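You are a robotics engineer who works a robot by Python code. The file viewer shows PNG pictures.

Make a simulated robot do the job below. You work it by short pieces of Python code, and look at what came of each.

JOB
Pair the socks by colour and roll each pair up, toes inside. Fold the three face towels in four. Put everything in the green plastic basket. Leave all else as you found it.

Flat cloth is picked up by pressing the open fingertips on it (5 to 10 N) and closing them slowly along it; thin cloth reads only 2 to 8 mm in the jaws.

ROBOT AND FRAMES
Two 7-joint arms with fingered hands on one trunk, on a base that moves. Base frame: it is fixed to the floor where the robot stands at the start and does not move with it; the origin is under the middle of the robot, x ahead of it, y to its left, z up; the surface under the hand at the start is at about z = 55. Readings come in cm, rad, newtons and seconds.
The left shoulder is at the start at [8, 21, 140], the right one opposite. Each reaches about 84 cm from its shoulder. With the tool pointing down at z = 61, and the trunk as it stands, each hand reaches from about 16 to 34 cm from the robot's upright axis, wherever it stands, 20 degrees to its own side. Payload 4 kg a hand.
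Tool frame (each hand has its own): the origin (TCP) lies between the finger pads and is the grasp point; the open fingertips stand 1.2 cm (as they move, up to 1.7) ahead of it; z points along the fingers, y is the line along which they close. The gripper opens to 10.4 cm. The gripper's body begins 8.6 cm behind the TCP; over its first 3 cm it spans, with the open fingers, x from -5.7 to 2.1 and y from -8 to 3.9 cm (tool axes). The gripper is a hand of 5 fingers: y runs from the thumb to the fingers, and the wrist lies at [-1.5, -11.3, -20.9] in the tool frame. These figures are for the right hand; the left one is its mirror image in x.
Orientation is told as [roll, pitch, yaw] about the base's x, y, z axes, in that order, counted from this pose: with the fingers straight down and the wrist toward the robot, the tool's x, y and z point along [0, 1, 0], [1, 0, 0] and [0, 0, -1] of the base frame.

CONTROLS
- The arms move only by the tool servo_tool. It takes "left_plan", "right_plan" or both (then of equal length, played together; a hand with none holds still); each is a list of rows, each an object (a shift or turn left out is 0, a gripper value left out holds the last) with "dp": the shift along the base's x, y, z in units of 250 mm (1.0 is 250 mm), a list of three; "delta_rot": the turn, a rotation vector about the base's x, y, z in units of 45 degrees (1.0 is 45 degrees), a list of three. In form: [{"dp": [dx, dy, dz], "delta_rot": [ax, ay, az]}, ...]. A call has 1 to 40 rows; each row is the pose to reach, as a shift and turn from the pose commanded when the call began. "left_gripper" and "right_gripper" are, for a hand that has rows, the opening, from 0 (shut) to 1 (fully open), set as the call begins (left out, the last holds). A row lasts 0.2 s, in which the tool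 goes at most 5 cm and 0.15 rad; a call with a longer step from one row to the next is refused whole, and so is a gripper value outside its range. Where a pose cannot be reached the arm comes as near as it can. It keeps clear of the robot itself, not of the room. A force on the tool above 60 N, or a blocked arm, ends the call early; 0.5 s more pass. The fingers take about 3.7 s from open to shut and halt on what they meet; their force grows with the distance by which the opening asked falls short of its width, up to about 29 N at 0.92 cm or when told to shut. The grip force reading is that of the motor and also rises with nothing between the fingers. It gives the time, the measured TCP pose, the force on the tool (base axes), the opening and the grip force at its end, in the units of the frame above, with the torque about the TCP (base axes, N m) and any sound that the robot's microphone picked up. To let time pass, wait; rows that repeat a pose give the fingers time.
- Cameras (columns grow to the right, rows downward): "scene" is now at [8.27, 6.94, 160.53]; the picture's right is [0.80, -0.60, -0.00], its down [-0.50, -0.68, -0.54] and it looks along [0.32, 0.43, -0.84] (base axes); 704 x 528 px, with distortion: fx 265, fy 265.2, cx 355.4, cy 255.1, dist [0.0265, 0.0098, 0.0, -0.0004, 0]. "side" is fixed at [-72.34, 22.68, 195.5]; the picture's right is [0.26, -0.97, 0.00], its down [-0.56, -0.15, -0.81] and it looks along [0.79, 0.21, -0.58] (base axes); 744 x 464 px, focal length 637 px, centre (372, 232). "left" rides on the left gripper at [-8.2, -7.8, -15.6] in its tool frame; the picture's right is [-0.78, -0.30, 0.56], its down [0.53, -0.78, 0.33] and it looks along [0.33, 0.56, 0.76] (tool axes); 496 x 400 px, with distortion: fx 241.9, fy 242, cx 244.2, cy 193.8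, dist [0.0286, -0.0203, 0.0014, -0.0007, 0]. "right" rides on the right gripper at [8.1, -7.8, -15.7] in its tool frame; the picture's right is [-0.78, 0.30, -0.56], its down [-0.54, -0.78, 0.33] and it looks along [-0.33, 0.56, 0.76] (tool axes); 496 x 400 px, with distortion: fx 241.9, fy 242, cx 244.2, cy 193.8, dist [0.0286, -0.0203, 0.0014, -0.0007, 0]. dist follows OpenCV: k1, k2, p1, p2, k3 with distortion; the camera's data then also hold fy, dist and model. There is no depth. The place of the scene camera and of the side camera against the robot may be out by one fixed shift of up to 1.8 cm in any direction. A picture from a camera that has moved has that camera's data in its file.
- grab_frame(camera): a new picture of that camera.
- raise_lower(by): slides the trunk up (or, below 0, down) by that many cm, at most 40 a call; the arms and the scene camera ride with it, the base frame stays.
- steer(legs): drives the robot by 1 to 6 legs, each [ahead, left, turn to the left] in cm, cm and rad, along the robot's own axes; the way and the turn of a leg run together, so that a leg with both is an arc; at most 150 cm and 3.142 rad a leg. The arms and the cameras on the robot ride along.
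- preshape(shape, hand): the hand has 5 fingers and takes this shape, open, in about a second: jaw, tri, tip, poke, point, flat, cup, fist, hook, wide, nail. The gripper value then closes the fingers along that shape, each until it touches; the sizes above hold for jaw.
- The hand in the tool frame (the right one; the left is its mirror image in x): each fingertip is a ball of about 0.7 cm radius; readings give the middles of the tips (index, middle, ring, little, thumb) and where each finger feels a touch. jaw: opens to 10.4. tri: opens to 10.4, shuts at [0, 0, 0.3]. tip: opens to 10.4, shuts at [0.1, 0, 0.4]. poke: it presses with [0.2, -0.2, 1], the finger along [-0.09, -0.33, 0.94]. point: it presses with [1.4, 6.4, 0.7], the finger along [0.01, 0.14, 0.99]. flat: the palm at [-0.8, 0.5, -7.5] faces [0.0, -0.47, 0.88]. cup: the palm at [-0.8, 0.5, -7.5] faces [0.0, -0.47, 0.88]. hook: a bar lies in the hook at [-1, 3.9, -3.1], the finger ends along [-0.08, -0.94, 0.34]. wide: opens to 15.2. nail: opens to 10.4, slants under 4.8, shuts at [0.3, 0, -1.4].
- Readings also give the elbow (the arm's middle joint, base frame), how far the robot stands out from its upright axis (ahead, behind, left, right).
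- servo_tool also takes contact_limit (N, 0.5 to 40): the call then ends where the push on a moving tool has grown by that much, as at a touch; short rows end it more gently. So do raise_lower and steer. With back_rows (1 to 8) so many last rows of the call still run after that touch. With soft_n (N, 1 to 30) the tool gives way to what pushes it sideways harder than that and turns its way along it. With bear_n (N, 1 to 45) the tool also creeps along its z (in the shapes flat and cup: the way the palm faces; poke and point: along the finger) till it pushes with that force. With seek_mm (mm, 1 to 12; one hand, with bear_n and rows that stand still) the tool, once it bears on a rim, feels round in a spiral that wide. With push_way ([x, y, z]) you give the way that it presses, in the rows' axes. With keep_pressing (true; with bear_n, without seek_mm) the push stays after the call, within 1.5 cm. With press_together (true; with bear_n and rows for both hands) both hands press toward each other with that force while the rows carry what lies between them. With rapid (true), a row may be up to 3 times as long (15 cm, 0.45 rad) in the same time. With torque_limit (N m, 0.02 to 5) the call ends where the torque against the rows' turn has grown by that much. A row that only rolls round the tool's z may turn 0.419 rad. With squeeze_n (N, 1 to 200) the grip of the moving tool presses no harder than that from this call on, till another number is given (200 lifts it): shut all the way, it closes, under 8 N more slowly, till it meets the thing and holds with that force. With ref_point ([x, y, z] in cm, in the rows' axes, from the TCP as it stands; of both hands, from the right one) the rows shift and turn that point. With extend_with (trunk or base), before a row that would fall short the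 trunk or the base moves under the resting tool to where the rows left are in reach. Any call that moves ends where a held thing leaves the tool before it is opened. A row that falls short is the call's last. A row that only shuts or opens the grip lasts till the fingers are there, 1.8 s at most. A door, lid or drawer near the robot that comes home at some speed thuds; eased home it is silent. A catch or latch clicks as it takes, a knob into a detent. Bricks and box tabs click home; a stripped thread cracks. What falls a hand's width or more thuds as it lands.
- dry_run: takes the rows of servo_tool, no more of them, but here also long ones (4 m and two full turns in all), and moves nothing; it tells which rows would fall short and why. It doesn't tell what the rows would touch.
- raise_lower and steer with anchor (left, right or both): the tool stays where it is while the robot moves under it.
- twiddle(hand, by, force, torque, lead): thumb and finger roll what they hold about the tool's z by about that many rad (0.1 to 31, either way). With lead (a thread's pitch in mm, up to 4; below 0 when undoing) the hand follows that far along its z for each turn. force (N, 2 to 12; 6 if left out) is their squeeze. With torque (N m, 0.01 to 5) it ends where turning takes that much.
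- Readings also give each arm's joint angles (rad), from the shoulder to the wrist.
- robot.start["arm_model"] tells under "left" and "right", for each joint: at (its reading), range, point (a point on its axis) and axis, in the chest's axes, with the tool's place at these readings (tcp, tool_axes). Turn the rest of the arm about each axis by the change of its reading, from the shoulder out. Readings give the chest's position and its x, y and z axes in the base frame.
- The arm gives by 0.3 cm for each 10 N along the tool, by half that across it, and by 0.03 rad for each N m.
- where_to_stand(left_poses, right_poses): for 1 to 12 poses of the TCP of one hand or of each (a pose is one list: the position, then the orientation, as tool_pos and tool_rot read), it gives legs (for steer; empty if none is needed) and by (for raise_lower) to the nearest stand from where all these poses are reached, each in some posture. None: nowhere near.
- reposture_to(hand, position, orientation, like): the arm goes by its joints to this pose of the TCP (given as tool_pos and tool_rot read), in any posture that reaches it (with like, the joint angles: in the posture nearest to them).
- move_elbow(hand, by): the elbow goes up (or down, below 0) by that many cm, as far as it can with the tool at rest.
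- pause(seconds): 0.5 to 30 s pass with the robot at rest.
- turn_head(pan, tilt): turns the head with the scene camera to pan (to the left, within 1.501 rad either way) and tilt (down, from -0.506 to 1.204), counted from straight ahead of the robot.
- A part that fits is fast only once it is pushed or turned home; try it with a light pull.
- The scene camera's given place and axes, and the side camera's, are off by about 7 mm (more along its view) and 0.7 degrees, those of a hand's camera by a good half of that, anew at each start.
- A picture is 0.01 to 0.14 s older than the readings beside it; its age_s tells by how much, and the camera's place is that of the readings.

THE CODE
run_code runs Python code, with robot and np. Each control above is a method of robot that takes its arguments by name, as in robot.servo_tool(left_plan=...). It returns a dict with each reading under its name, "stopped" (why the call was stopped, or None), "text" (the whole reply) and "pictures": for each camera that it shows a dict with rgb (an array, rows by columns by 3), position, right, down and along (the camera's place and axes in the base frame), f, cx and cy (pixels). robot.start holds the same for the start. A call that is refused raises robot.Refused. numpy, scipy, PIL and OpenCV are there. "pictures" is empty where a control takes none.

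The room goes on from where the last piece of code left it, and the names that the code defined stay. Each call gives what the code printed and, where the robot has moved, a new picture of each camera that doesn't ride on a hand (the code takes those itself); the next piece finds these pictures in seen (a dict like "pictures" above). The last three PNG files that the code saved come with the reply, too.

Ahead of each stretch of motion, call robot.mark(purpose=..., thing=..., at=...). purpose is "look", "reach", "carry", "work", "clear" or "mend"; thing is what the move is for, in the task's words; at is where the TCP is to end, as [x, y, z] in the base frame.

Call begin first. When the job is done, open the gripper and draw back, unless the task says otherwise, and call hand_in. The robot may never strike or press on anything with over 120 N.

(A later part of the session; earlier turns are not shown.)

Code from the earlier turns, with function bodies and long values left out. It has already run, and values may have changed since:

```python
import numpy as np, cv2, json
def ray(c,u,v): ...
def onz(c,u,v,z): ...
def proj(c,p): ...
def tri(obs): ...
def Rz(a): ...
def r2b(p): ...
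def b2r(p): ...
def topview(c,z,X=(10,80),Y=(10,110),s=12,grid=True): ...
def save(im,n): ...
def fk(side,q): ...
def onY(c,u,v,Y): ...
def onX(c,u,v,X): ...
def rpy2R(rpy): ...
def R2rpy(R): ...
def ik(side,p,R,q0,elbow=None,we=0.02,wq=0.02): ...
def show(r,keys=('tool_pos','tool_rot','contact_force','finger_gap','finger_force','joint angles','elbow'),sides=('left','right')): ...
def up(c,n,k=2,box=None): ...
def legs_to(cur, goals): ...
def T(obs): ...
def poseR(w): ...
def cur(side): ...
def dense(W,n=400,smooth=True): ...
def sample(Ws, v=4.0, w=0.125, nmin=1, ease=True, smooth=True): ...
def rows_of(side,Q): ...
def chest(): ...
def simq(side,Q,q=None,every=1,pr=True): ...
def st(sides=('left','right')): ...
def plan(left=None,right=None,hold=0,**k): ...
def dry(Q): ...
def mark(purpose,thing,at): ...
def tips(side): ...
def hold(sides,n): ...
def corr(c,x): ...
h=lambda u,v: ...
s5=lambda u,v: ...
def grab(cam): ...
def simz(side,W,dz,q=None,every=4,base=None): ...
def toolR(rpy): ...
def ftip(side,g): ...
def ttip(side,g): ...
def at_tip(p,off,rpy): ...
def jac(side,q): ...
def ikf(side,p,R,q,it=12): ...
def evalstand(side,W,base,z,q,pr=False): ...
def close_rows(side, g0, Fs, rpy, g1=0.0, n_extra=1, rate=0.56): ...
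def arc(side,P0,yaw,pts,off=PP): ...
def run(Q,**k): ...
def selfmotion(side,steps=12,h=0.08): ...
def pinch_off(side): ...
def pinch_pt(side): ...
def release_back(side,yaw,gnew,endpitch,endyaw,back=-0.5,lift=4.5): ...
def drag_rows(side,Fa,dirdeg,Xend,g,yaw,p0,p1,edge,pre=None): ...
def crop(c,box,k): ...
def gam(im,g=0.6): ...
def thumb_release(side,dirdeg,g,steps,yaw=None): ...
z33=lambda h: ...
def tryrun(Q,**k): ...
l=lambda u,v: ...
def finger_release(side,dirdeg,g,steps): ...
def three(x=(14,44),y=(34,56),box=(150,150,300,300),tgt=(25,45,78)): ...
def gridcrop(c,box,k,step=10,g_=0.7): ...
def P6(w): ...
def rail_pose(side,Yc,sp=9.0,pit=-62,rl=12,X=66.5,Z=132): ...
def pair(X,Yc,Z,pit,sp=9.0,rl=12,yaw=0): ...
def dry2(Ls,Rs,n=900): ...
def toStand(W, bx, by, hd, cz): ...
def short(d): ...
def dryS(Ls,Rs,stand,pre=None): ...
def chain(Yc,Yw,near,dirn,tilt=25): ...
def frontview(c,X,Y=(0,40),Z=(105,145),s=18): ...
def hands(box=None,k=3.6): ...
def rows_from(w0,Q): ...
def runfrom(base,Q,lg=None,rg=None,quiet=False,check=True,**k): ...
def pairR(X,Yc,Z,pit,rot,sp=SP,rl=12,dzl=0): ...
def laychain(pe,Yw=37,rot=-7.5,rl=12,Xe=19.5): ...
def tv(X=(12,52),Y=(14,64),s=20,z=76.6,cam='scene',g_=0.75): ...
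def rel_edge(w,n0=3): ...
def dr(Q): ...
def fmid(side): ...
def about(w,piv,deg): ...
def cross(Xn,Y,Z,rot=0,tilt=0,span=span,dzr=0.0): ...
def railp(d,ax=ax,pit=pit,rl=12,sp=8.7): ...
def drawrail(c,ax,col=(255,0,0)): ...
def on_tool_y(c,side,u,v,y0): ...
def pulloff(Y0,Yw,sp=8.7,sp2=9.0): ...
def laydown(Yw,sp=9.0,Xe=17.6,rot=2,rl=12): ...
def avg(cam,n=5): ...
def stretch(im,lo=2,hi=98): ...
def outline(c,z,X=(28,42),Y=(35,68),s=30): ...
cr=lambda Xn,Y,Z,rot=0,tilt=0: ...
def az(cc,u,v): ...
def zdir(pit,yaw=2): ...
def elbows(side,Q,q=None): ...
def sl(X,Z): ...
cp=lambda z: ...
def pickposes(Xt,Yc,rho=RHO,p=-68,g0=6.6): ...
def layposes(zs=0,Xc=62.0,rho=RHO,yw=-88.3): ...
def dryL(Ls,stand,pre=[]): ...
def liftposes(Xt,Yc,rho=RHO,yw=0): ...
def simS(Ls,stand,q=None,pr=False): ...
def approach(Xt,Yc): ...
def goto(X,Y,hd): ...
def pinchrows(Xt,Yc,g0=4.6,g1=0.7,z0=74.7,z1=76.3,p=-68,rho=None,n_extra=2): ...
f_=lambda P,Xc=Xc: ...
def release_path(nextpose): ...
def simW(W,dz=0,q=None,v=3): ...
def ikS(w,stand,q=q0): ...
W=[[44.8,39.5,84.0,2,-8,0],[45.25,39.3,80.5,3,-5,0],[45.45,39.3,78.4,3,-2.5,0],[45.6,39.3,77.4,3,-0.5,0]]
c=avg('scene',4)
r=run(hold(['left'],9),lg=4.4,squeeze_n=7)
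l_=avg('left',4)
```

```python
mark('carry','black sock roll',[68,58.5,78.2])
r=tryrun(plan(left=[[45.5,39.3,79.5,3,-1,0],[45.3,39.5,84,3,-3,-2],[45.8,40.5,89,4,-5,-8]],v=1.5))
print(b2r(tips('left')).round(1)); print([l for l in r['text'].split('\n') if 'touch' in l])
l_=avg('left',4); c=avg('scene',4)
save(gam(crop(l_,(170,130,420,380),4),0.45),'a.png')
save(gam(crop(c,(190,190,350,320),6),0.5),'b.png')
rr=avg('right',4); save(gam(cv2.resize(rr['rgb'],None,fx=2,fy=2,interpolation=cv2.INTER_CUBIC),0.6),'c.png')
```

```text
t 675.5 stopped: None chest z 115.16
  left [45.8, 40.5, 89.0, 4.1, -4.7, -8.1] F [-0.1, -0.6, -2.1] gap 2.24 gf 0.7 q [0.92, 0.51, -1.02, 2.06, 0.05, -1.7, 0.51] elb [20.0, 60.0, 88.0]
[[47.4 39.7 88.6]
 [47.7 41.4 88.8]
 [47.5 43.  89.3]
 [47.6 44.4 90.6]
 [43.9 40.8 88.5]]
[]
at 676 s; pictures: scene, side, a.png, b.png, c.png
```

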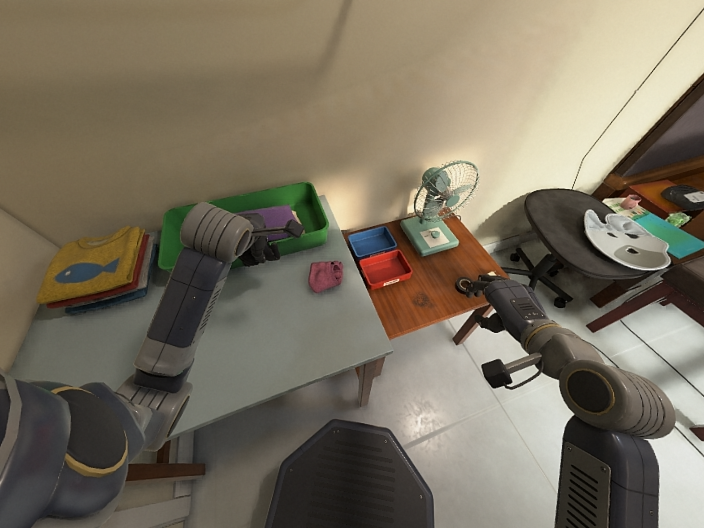

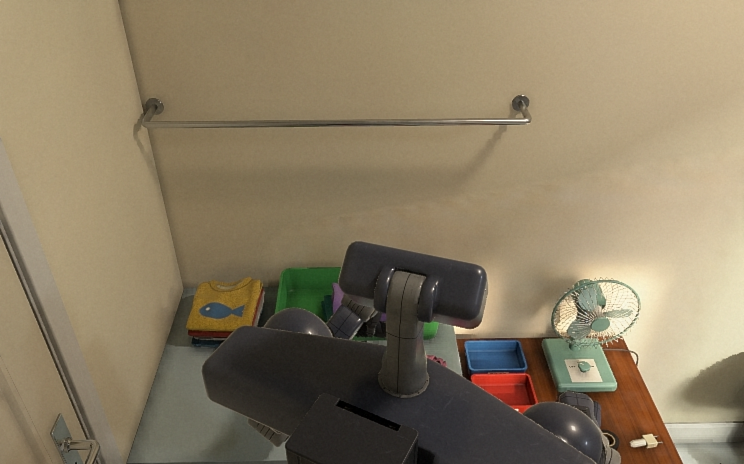

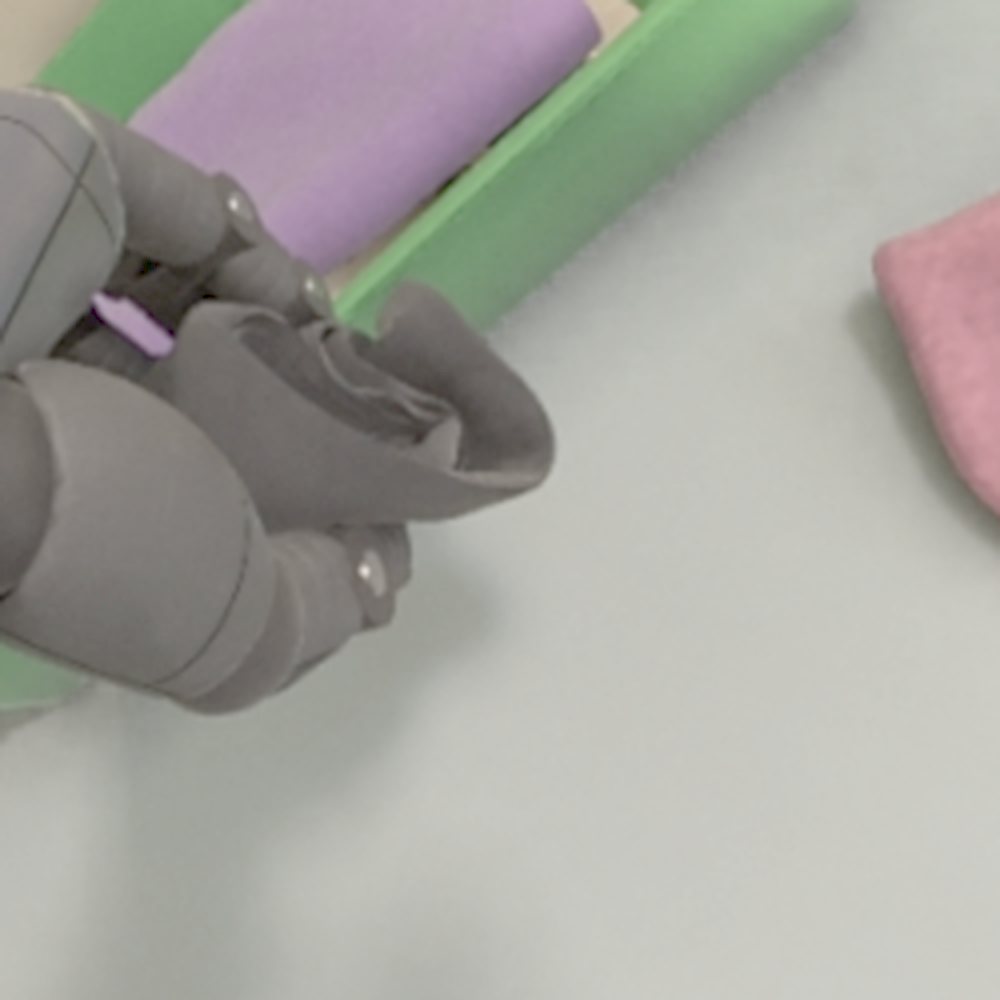

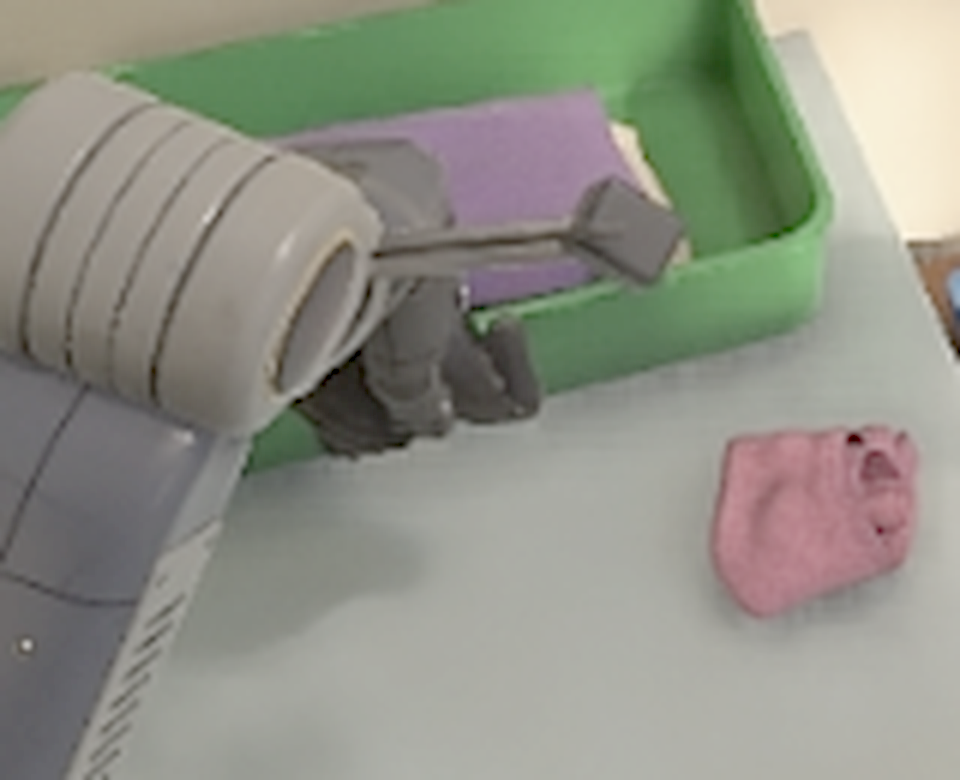

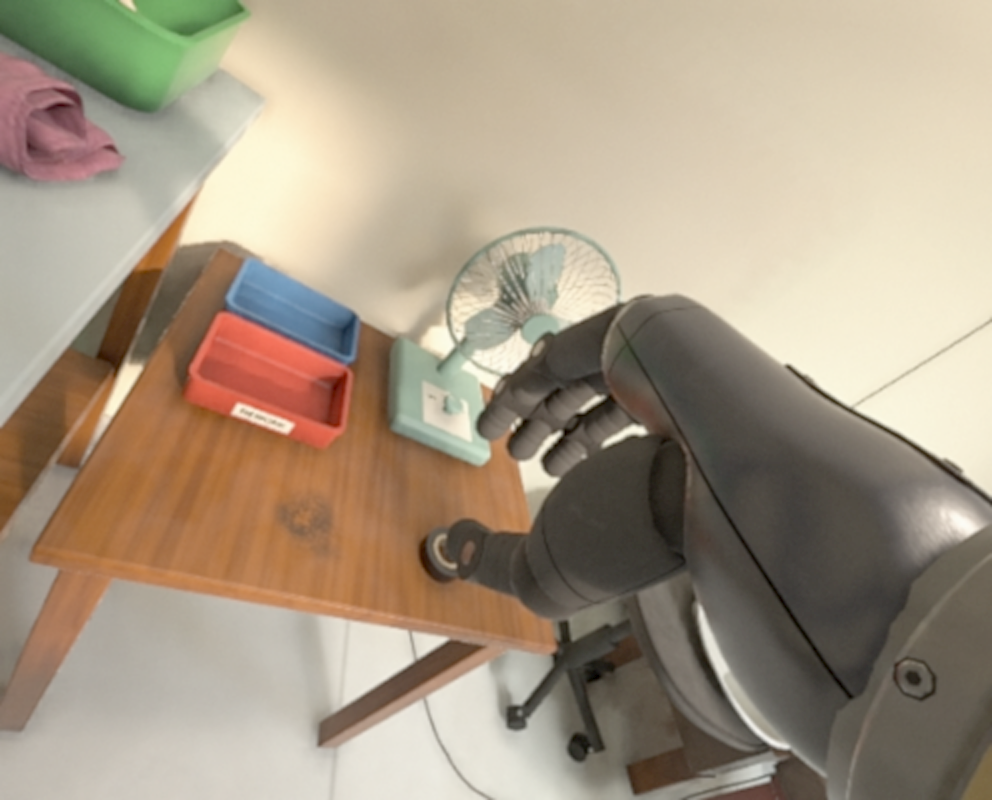

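```python
W=[[50,44.5,90.5,4,-6,-8],[60,53,90.5,3,-6,-4],[66.8,57.6,88.3,3,-6,0],[67.6,58.2,85.5,3,-6,1]]
Q=plan(left=W,v=3); el,q=elbows('left',Q['left']); print(el[::2].round(0),q.round(2))
r=tryrun(Q)
print(b2r(tips('left')).round(1))
l_=avg('left',4); c=avg('scene',4)
save(gam(cv2.resize(l_['rgb'],None,fx=2,fy=2,interpolation=cv2.INTER_CUBIC),0.6),'a.png')
save(gam(topview(l_,76.6,X=(48,80),Y=(42,72),s=26),0.6),'b.png')
save(gam(topview(l_,83.5,X=(48,80),Y=(42,72),s=26),0.6),'c.png')
```

```text
[[20. 61. 89.]
 [21. 62. 90.]
 [22. 63. 91.]
 [24. 65. 93.]
 [26. 65. 95.]
 [27. 65. 95.]] [ 0.98  0.88 -0.73  1.18  0.37 -1.14  0.2 ]
t 679.1 stopped: None chest z 115.09
  left [67.7, 58.2, 85.5, 2.8, -6.0, 0.8] F [0.4, -2.0, -0.2] gap 2.24 gf 1.0 q [0.98, 0.87, -0.72, 1.2, 0.37, -1.15, 0.2] elb [27.0, 65.0, 95.0]
[[69.4 57.6 85.2]
 [69.3 59.4 85.3]
 [69.  60.9 85.8]
 [68.8 62.3 87.1]
 [65.8 58.2 85. ]]
at 679 s; pictures: scene, side, a.png, b.png, c.png
```

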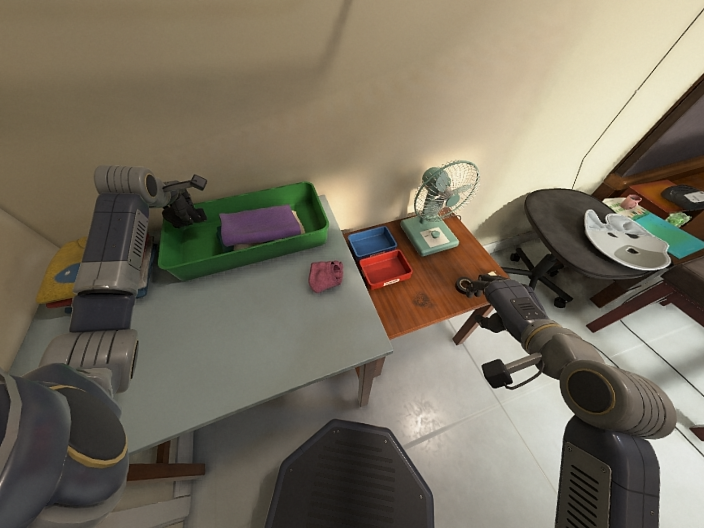

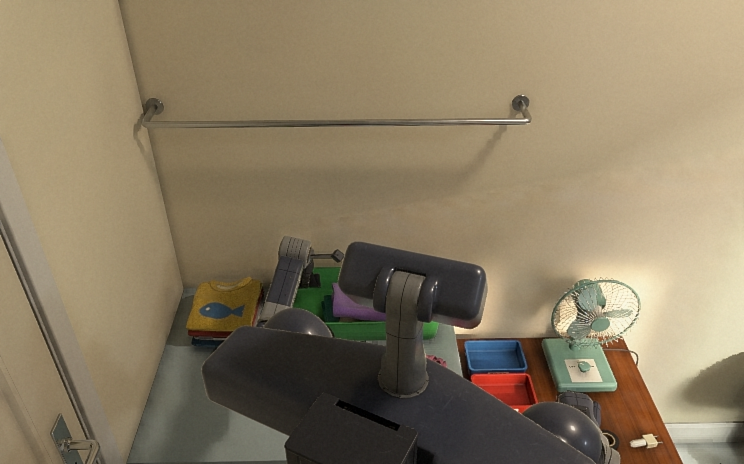

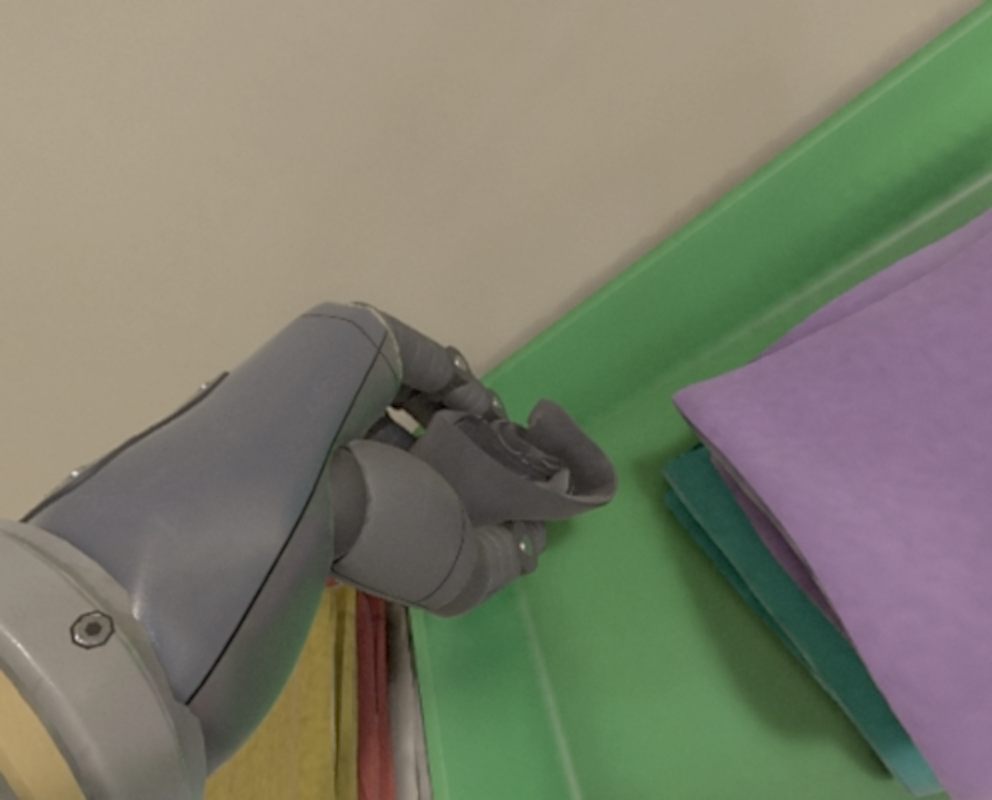

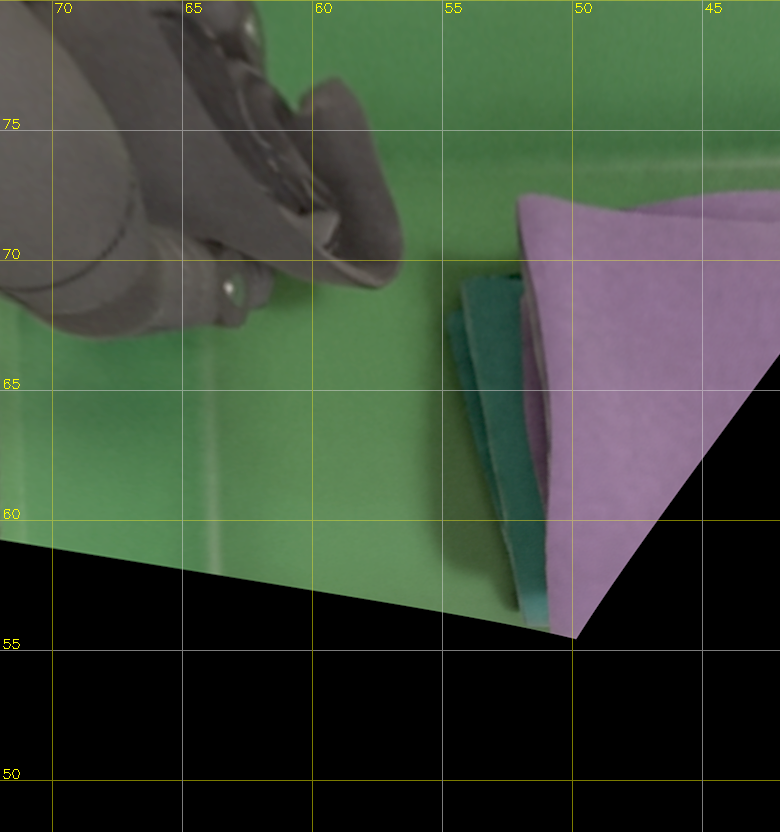

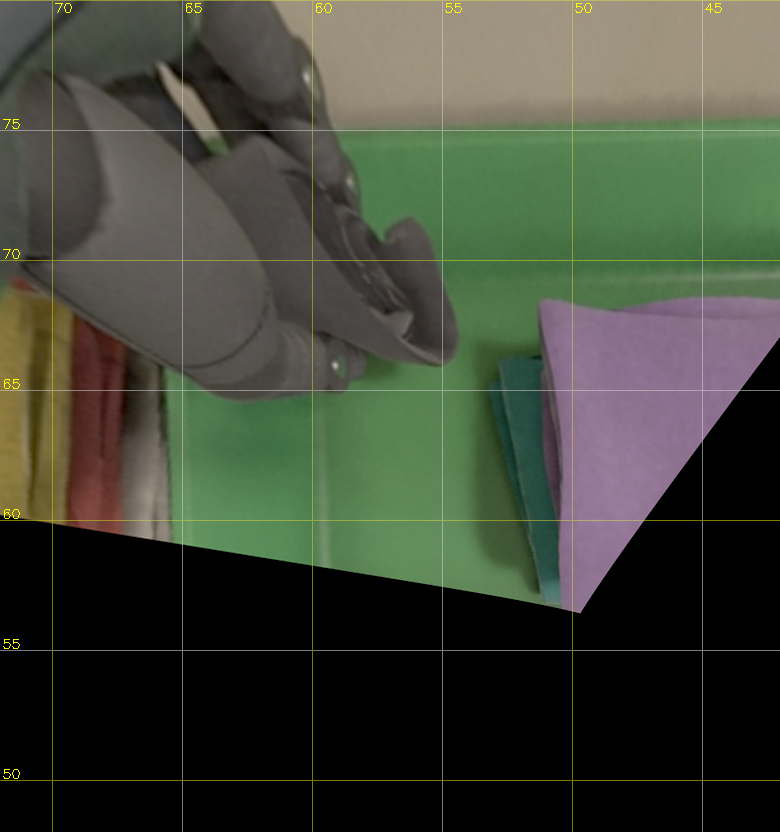

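```python
r=tryrun(plan(left=[[67.9,58.6,82,3,-5,1.5],[68.0,58.7,78.0,3,-4,1.7]],v=1.5))
print(b2r(tips('left')).round(1)); print([l for l in r['text'].split('\n') if 'touch' in l])
l0=avg('left',3)
if not r['stopped']:
    mark('clear','black sock roll',[67.8,58.5,88])
    r=run(hold(['left'],9),lg=7.5)
    print(b2r(tips('left')).round(1))
l_=avg('left',4)
save(np.hstack([gam(crop(x_,(170,130,400,380),3.4),0.45) for x_ in (l0,l_)]),'a.png')
```

```text
t 680.9 stopped: None chest z 115.23
  left [67.9, 58.7, 78.1, 3.3, -4.1, 1.9] F [-0.0, -0.4, -0.9] gap 2.24 gf 0.1 q [0.96, 0.81, -0.76, 1.03, 0.33, -0.97, 0.2] elb [26.0, 64.0, 94.0]
[[69.7 58.2 77.7]
 [69.6 60.  77.8]
 [69.2 61.5 78.3]
 [69.1 62.9 79.6]
 [66.  58.7 77.6]]
[]
t 683.4 stopped: None chest z 115.23
  left [67.9, 58.8, 78.0, 3.3, -4.1, 1.9] F [0.2, -0.4, -1.3] gap 7.51 gf 0.0 q [0.96, 0.81, -0.76, 1.03, 0.33, -0.97, 0.2] elb [26.0, 64.0, 94.0]
[[72.5 58.3 77.9]
 [72.3 60.  78. ]
 [72.3 61.7 78.5]
 [72.2 63.  80.1]
 [63.4 58.6 77.4]]
at 683 s; pictures: scene, side, a.png
```

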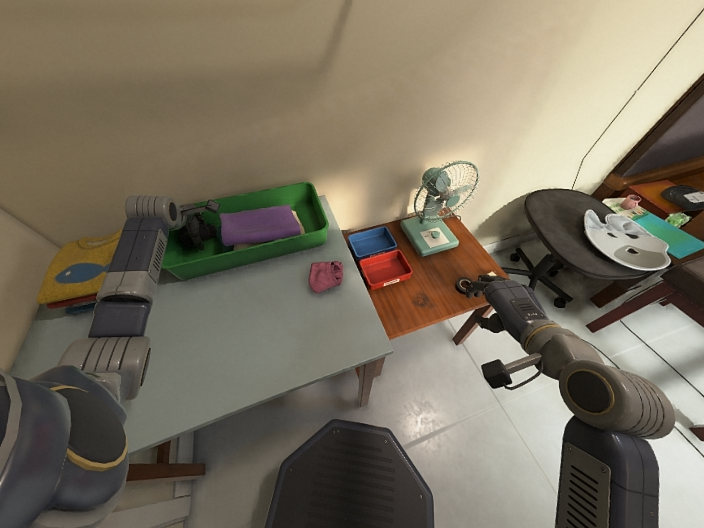

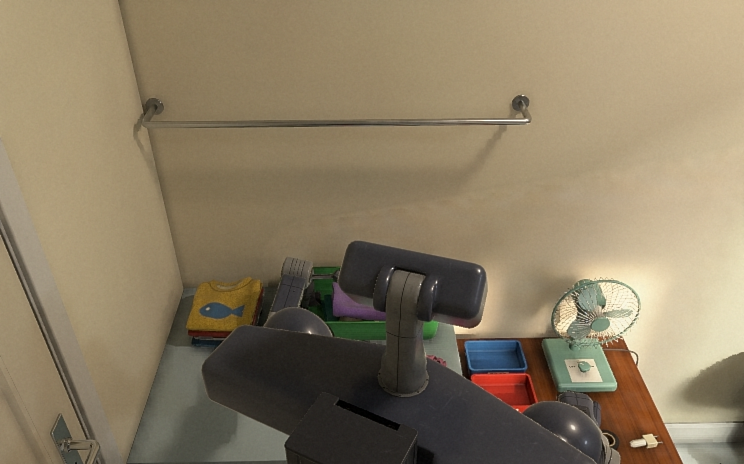

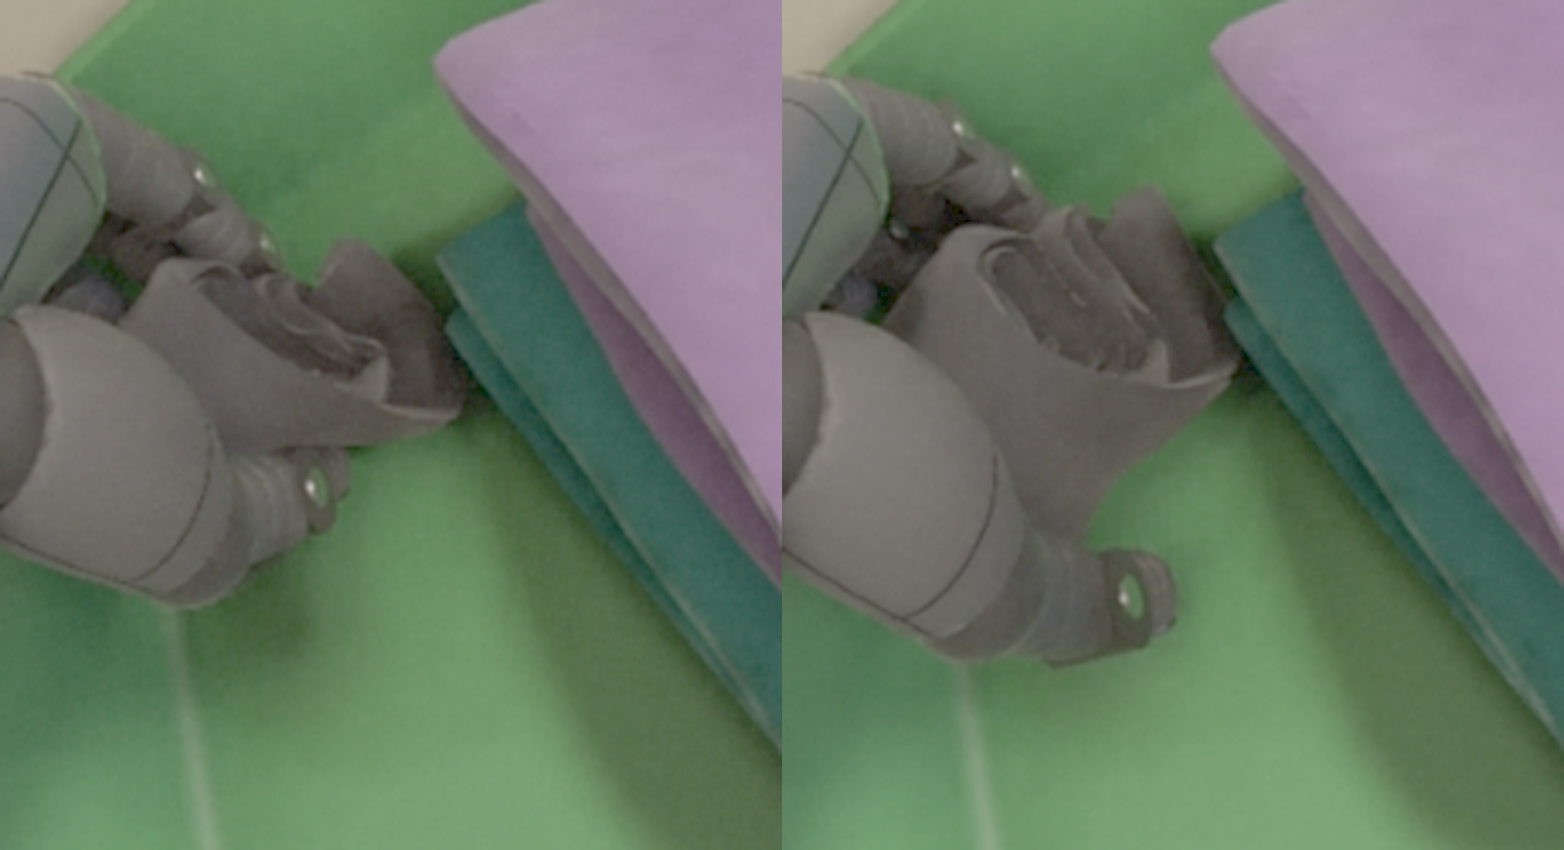

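```python
w=cur('left')
Q1=np.array([[68.05,58.75,78.3,3,-6,1.7],[68.2,58.75,79.0,3,-8,1.7],[68.25,58.7,80.2,3,-9,1.7],[68.2,58.6,81.8,3,-10,1.5],[68.0,58.4,84,3,-10,1]])
Q2=sample({'left':[Q1[-1],[66.5,57,89,3,-10,0],[55,43,91,3,-10,0],[44,29.5,88,3,-8,0],[42.6,27.8,85.5,3,-7,0]]})['left']
Q={'left':np.vstack([Q1,Q2])}
el,q=elbows('left',Q['left']); print(el[::3].round(0),q.round(2))
r=tryrun({'left':np.vstack([Q1,Q2[:1]])},lg=8.0) if False else None
print(dr(Q))
r=tryrun(Q,lg=8.0)
l_=avg('left',4); c=avg('scene',4)
save(gam(topview(l_,78.3,X=(32,54),Y=(18,38),s=36),0.8),'a.png')
save(gam(crop(c,(150,170,350,310),5),0.5),'b.png')
rr=avg('right',4); save(gam(crop(rr,(0,0,140,120),6),0.8),'c.png')
```

```text
[[25. 64. 93.]
 [25. 64. 93.]
 [26. 65. 94.]
 [24. 63. 92.]
 [24. 59. 91.]
 [24. 55. 90.]] [ 0.41  0.57 -1.06  1.82 -0.21 -1.79  1.02]
OK
t 688.0 stopped: None chest z 115.09
  left [42.6, 27.8, 85.5, 2.9, -7.2, -0.0] F [1.7, 0.4, 0.0] gap 7.94 gf 0.1 q [0.41, 0.57, -1.07, 1.83, -0.22, -1.8, 1.03] elb [24.0, 54.0, 89.0]
at 688 s; pictures: scene, side, a.png, b.png, c.png
```

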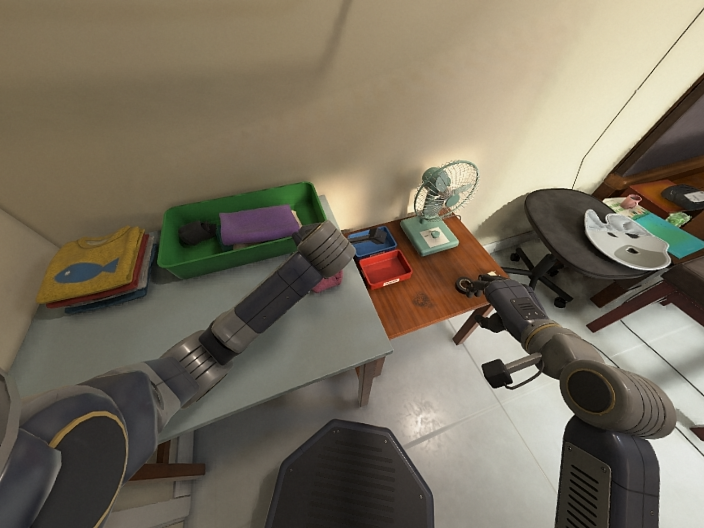

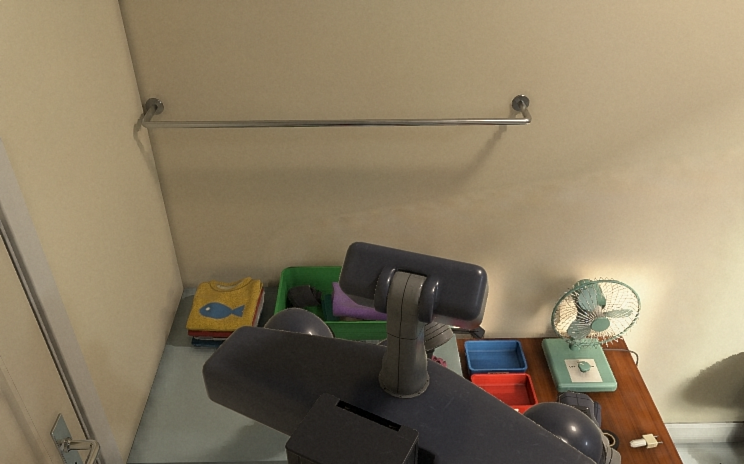

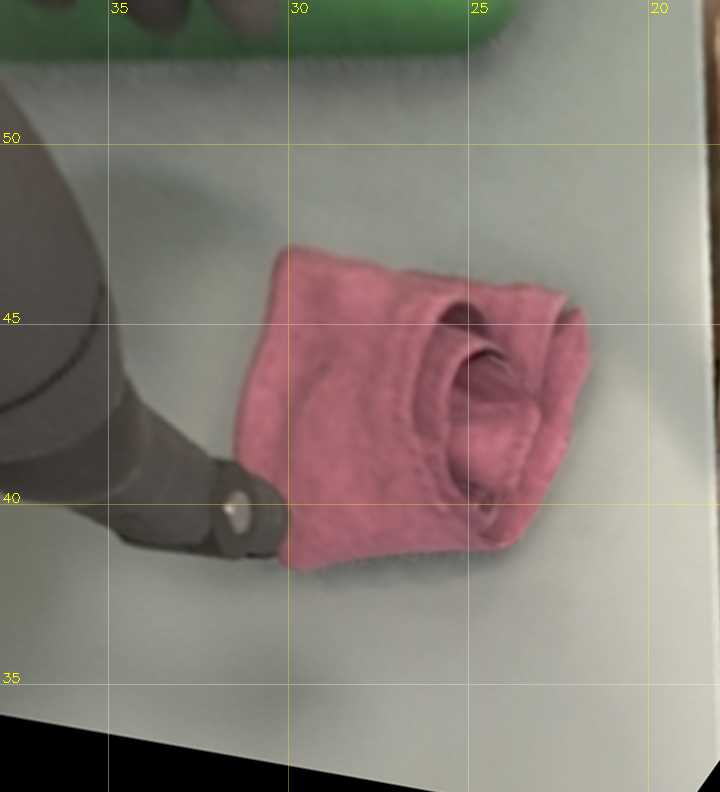

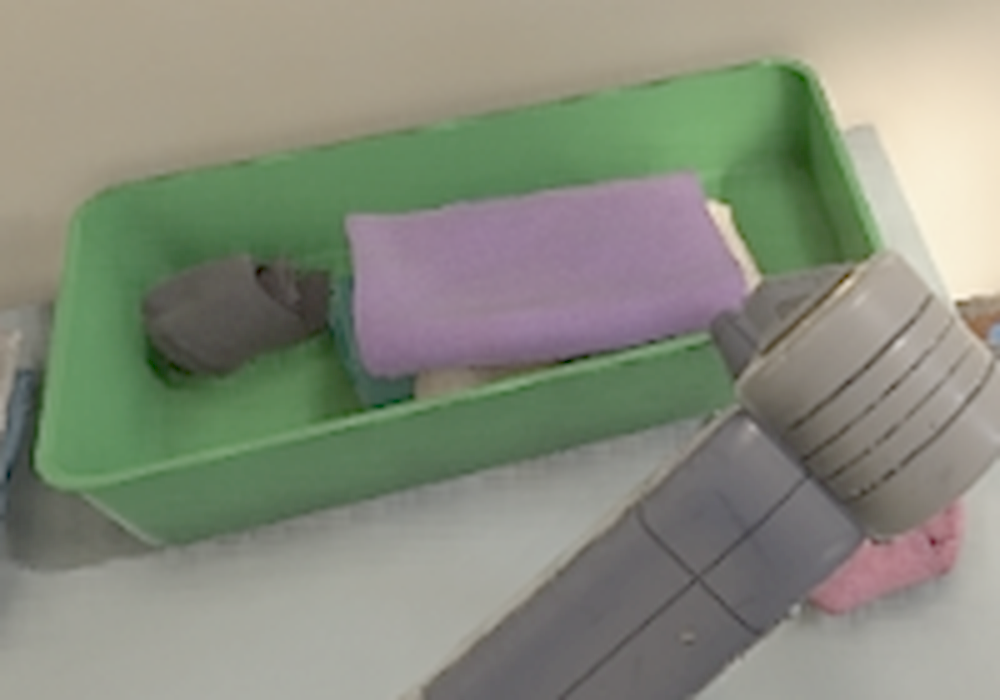

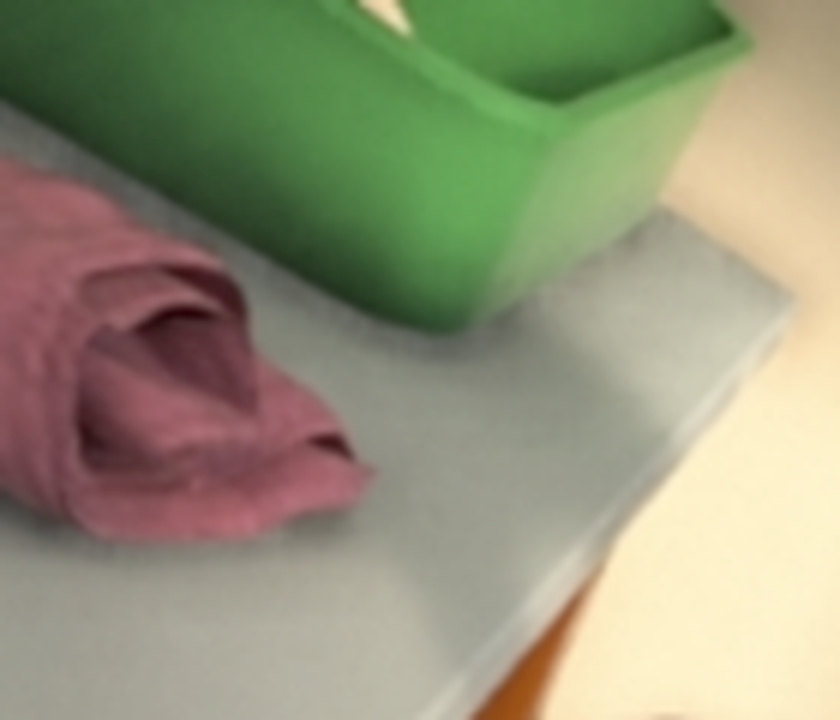

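```python
mark('reach','pink sock roll',[42.9,26.8,77.4])
W=[[42.85,27.0,81.5,3,-3.5,-6],[42.9,26.8,77.4,3,-0.5,-8]]
Q=plan(left=W,v=1.6,nmin=7); el,q=elbows('left',Q['left']); print(el.round(0),q.round(2))
if el[:,2].min()>84.5:
    r=tryrun(Q,lg=10.0)
    print(b2r(tips('left')).round(1))
    l_=avg('left',4)
    save(gam(crop(l_,(170,130,420,380),4),0.7),'a.png')
```

```text
[[23. 54. 89.]
 [23. 54. 89.]
 [22. 54. 89.]
 [22. 55. 89.]
 [21. 55. 88.]
 [21. 55. 88.]
 [21. 55. 88.]] [ 0.52  0.47 -1.11  1.67 -0.13 -1.52  0.92]
t 689.8 stopped: None chest z 115.19
  left [42.9, 26.8, 77.4, 3.1, -0.2, -7.9] F [-0.9, 0.4, -1.2] gap 9.47 gf 0.1 q [0.51, 0.47, -1.12, 1.67, -0.13, -1.53, 0.92] elb [21.0, 55.0, 88.0]
[[48.5 25.4 77.1]
 [48.8 27.1 77. ]
 [49.  28.8 77.5]
 [49.1 30.2 79.5]
 [37.2 27.6 77.1]]
at 690 s; pictures: scene, side, a.png
```

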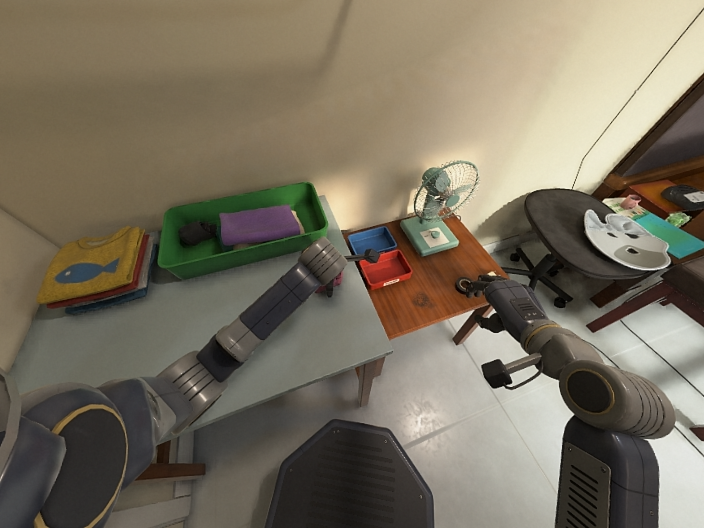

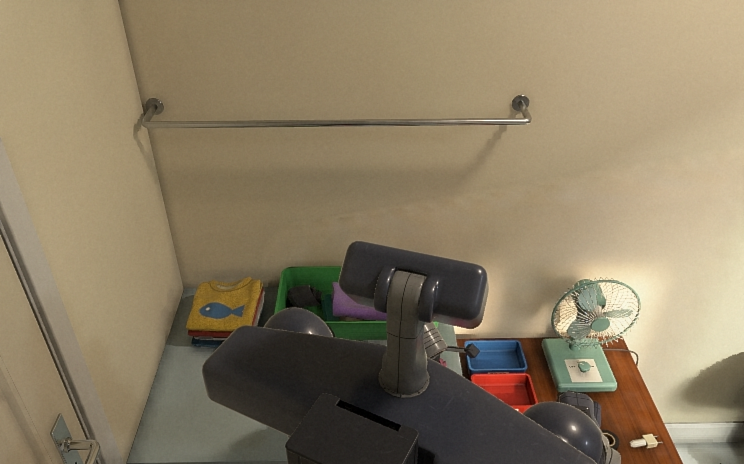

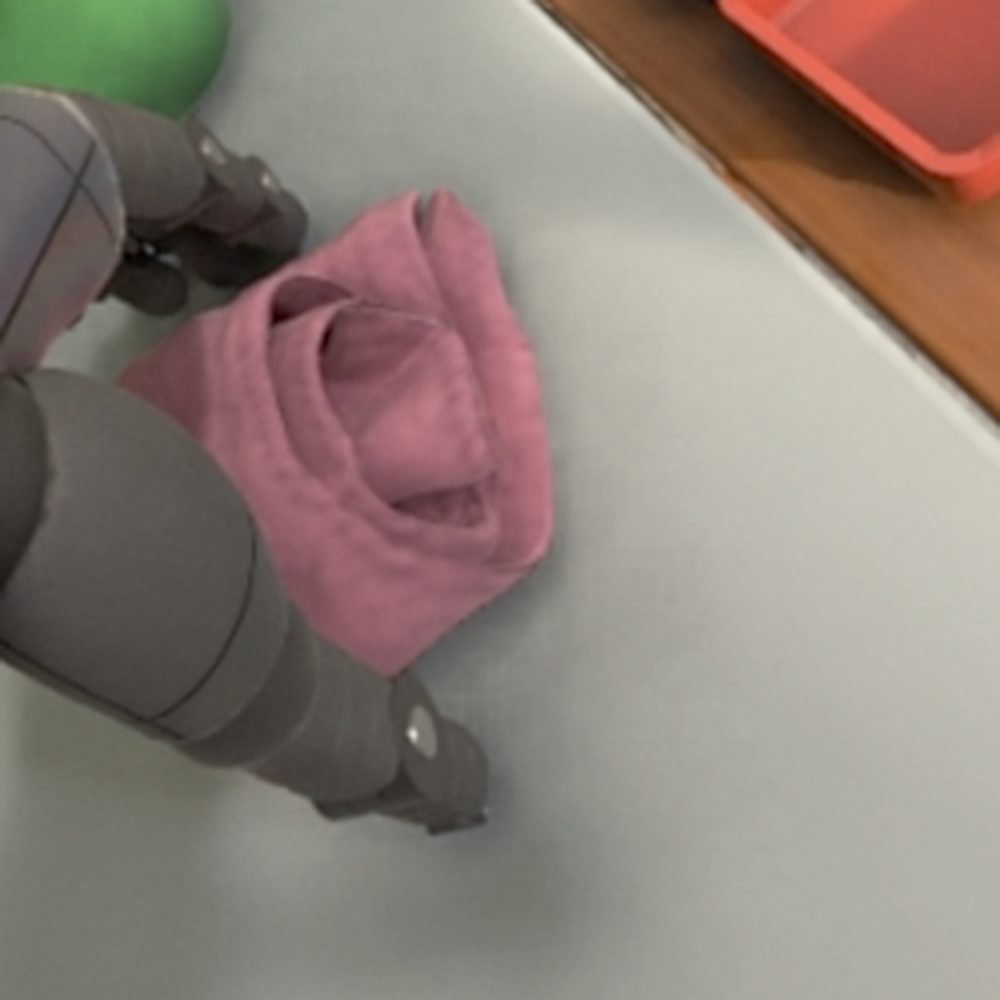

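```python
w=cur('left'); w[2]-=0.12
r=run({'left':np.array([w]*10)},lg=4.4,squeeze_n=7)
print(b2r(tips('left')).round(1))
l_=avg('left',4)
save(gam(crop(l_,(170,130,420,380),4),0.7),'a.png')
```

```text
t 692.3 stopped: None chest z 115.19
  left [42.9, 26.8, 77.3, 3.1, -0.2, -7.9] F [-0.2, 0.1, 0.5] gap 3.25 gf 1.1 q [0.51, 0.47, -1.11, 1.67, -0.13, -1.52, 0.92] elb [21.0, 55.0, 88.0]
  !! left_touch: [[-0.92, 2.36, 1.17], -, -, -, [-0.39, -2.65, 1.15]]
[[45.1 25.9 76.9]
 [45.3 27.6 77.1]
 [45.  29.4 77.4]
 [45.4 30.8 78.7]
 [40.5 27.1 77. ]]
at 693 s; pictures: scene, side, a.png
```

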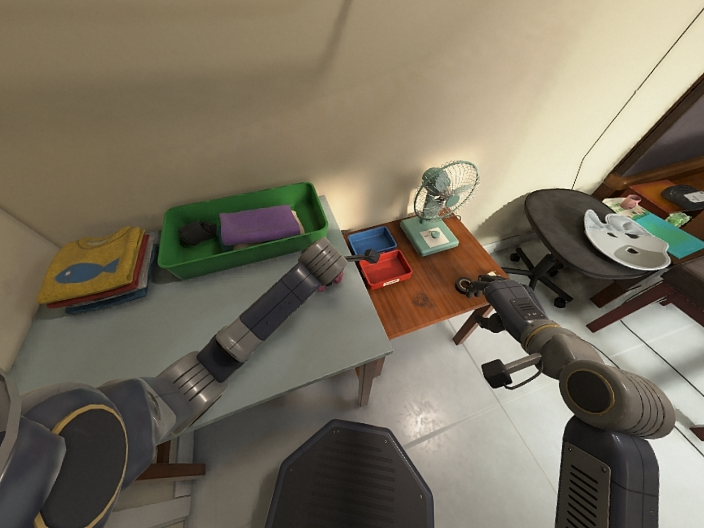

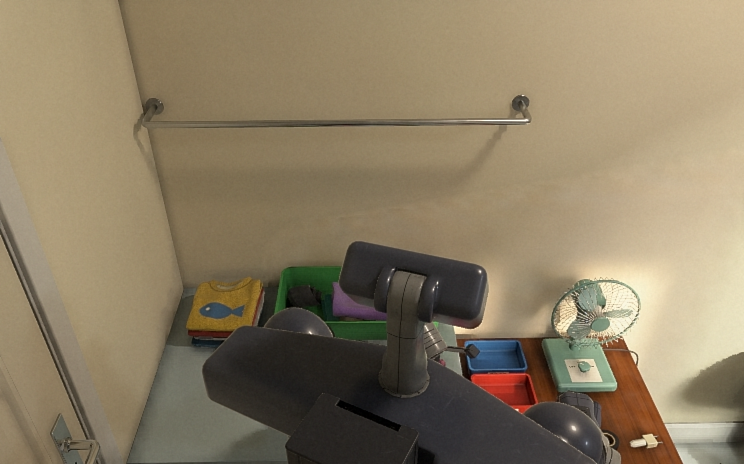

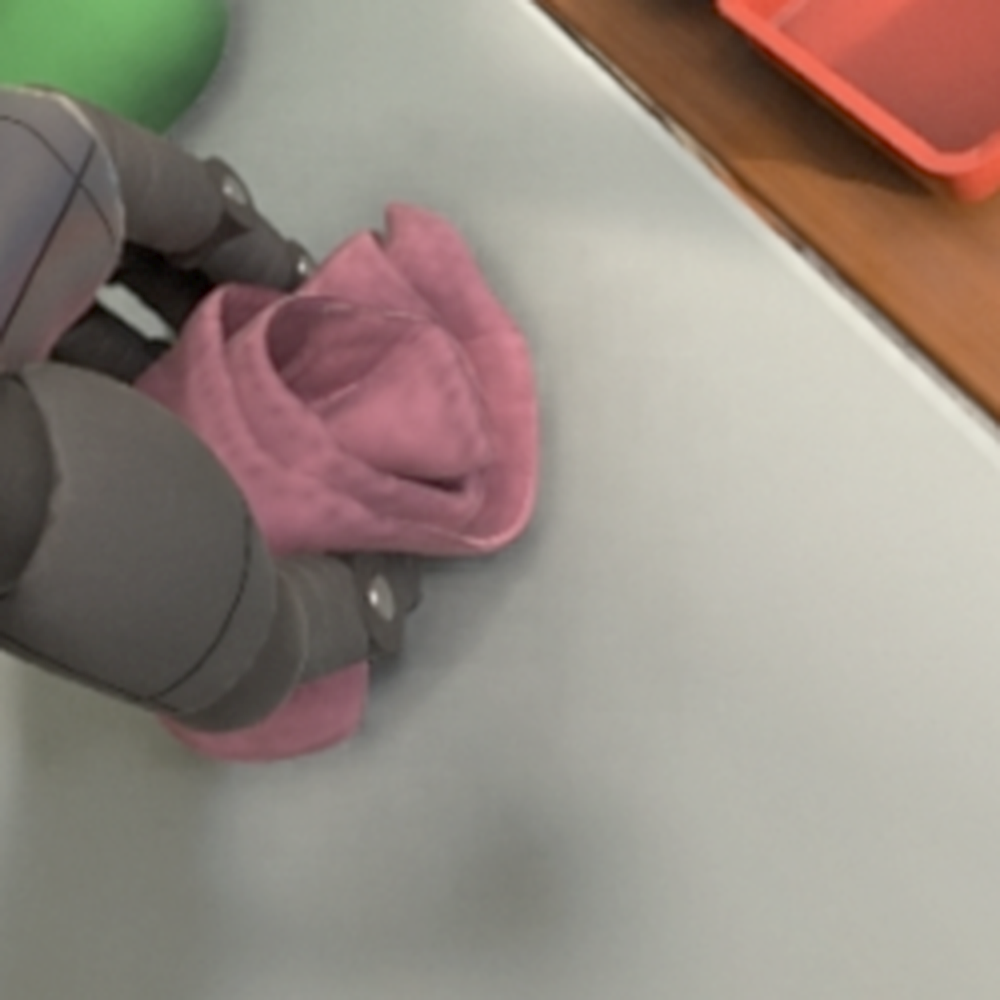

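```python
mark('carry','pink sock roll',[59.3,58.2,78.0])
r=tryrun(plan(left=[[42.9,26.8,79.5,3,-0.5,-8],[43.0,27.2,84,3,-2,-8],[44.2,29.5,89.5,3,-4,-8]],v=1.5))
print(b2r(tips('left')).round(1))
l_=avg('left',4); c=avg('scene',4)
save(gam(crop(l_,(170,130,420,380),4),0.7),'a.png')
save(gam(crop(c,(220,170,380,310),6),0.7),'b.png')
save(gam(topview(c,79,X=(48,80),Y=(42,72),s=24),0.5),'c.png')
```

```text
t 695.0 stopped: None chest z 115.2
  left [44.2, 29.5, 89.5, 2.7, -4.2, -8.2] F [0.1, -2.5, -2.5] gap 2.52 gf 1.0 q [0.49, 0.67, -0.98, 1.9, 0.0, -1.81, 0.82] elb [26.0, 55.0, 91.0]
[[46.2 28.7 89.3]
 [46.2 30.4 89.3]
 [46.  32.1 89.8]
 [46.2 33.4 91.1]
 [41.9 29.8 89. ]]
at 695 s; pictures: scene, side, a.png, b.png, c.png
```

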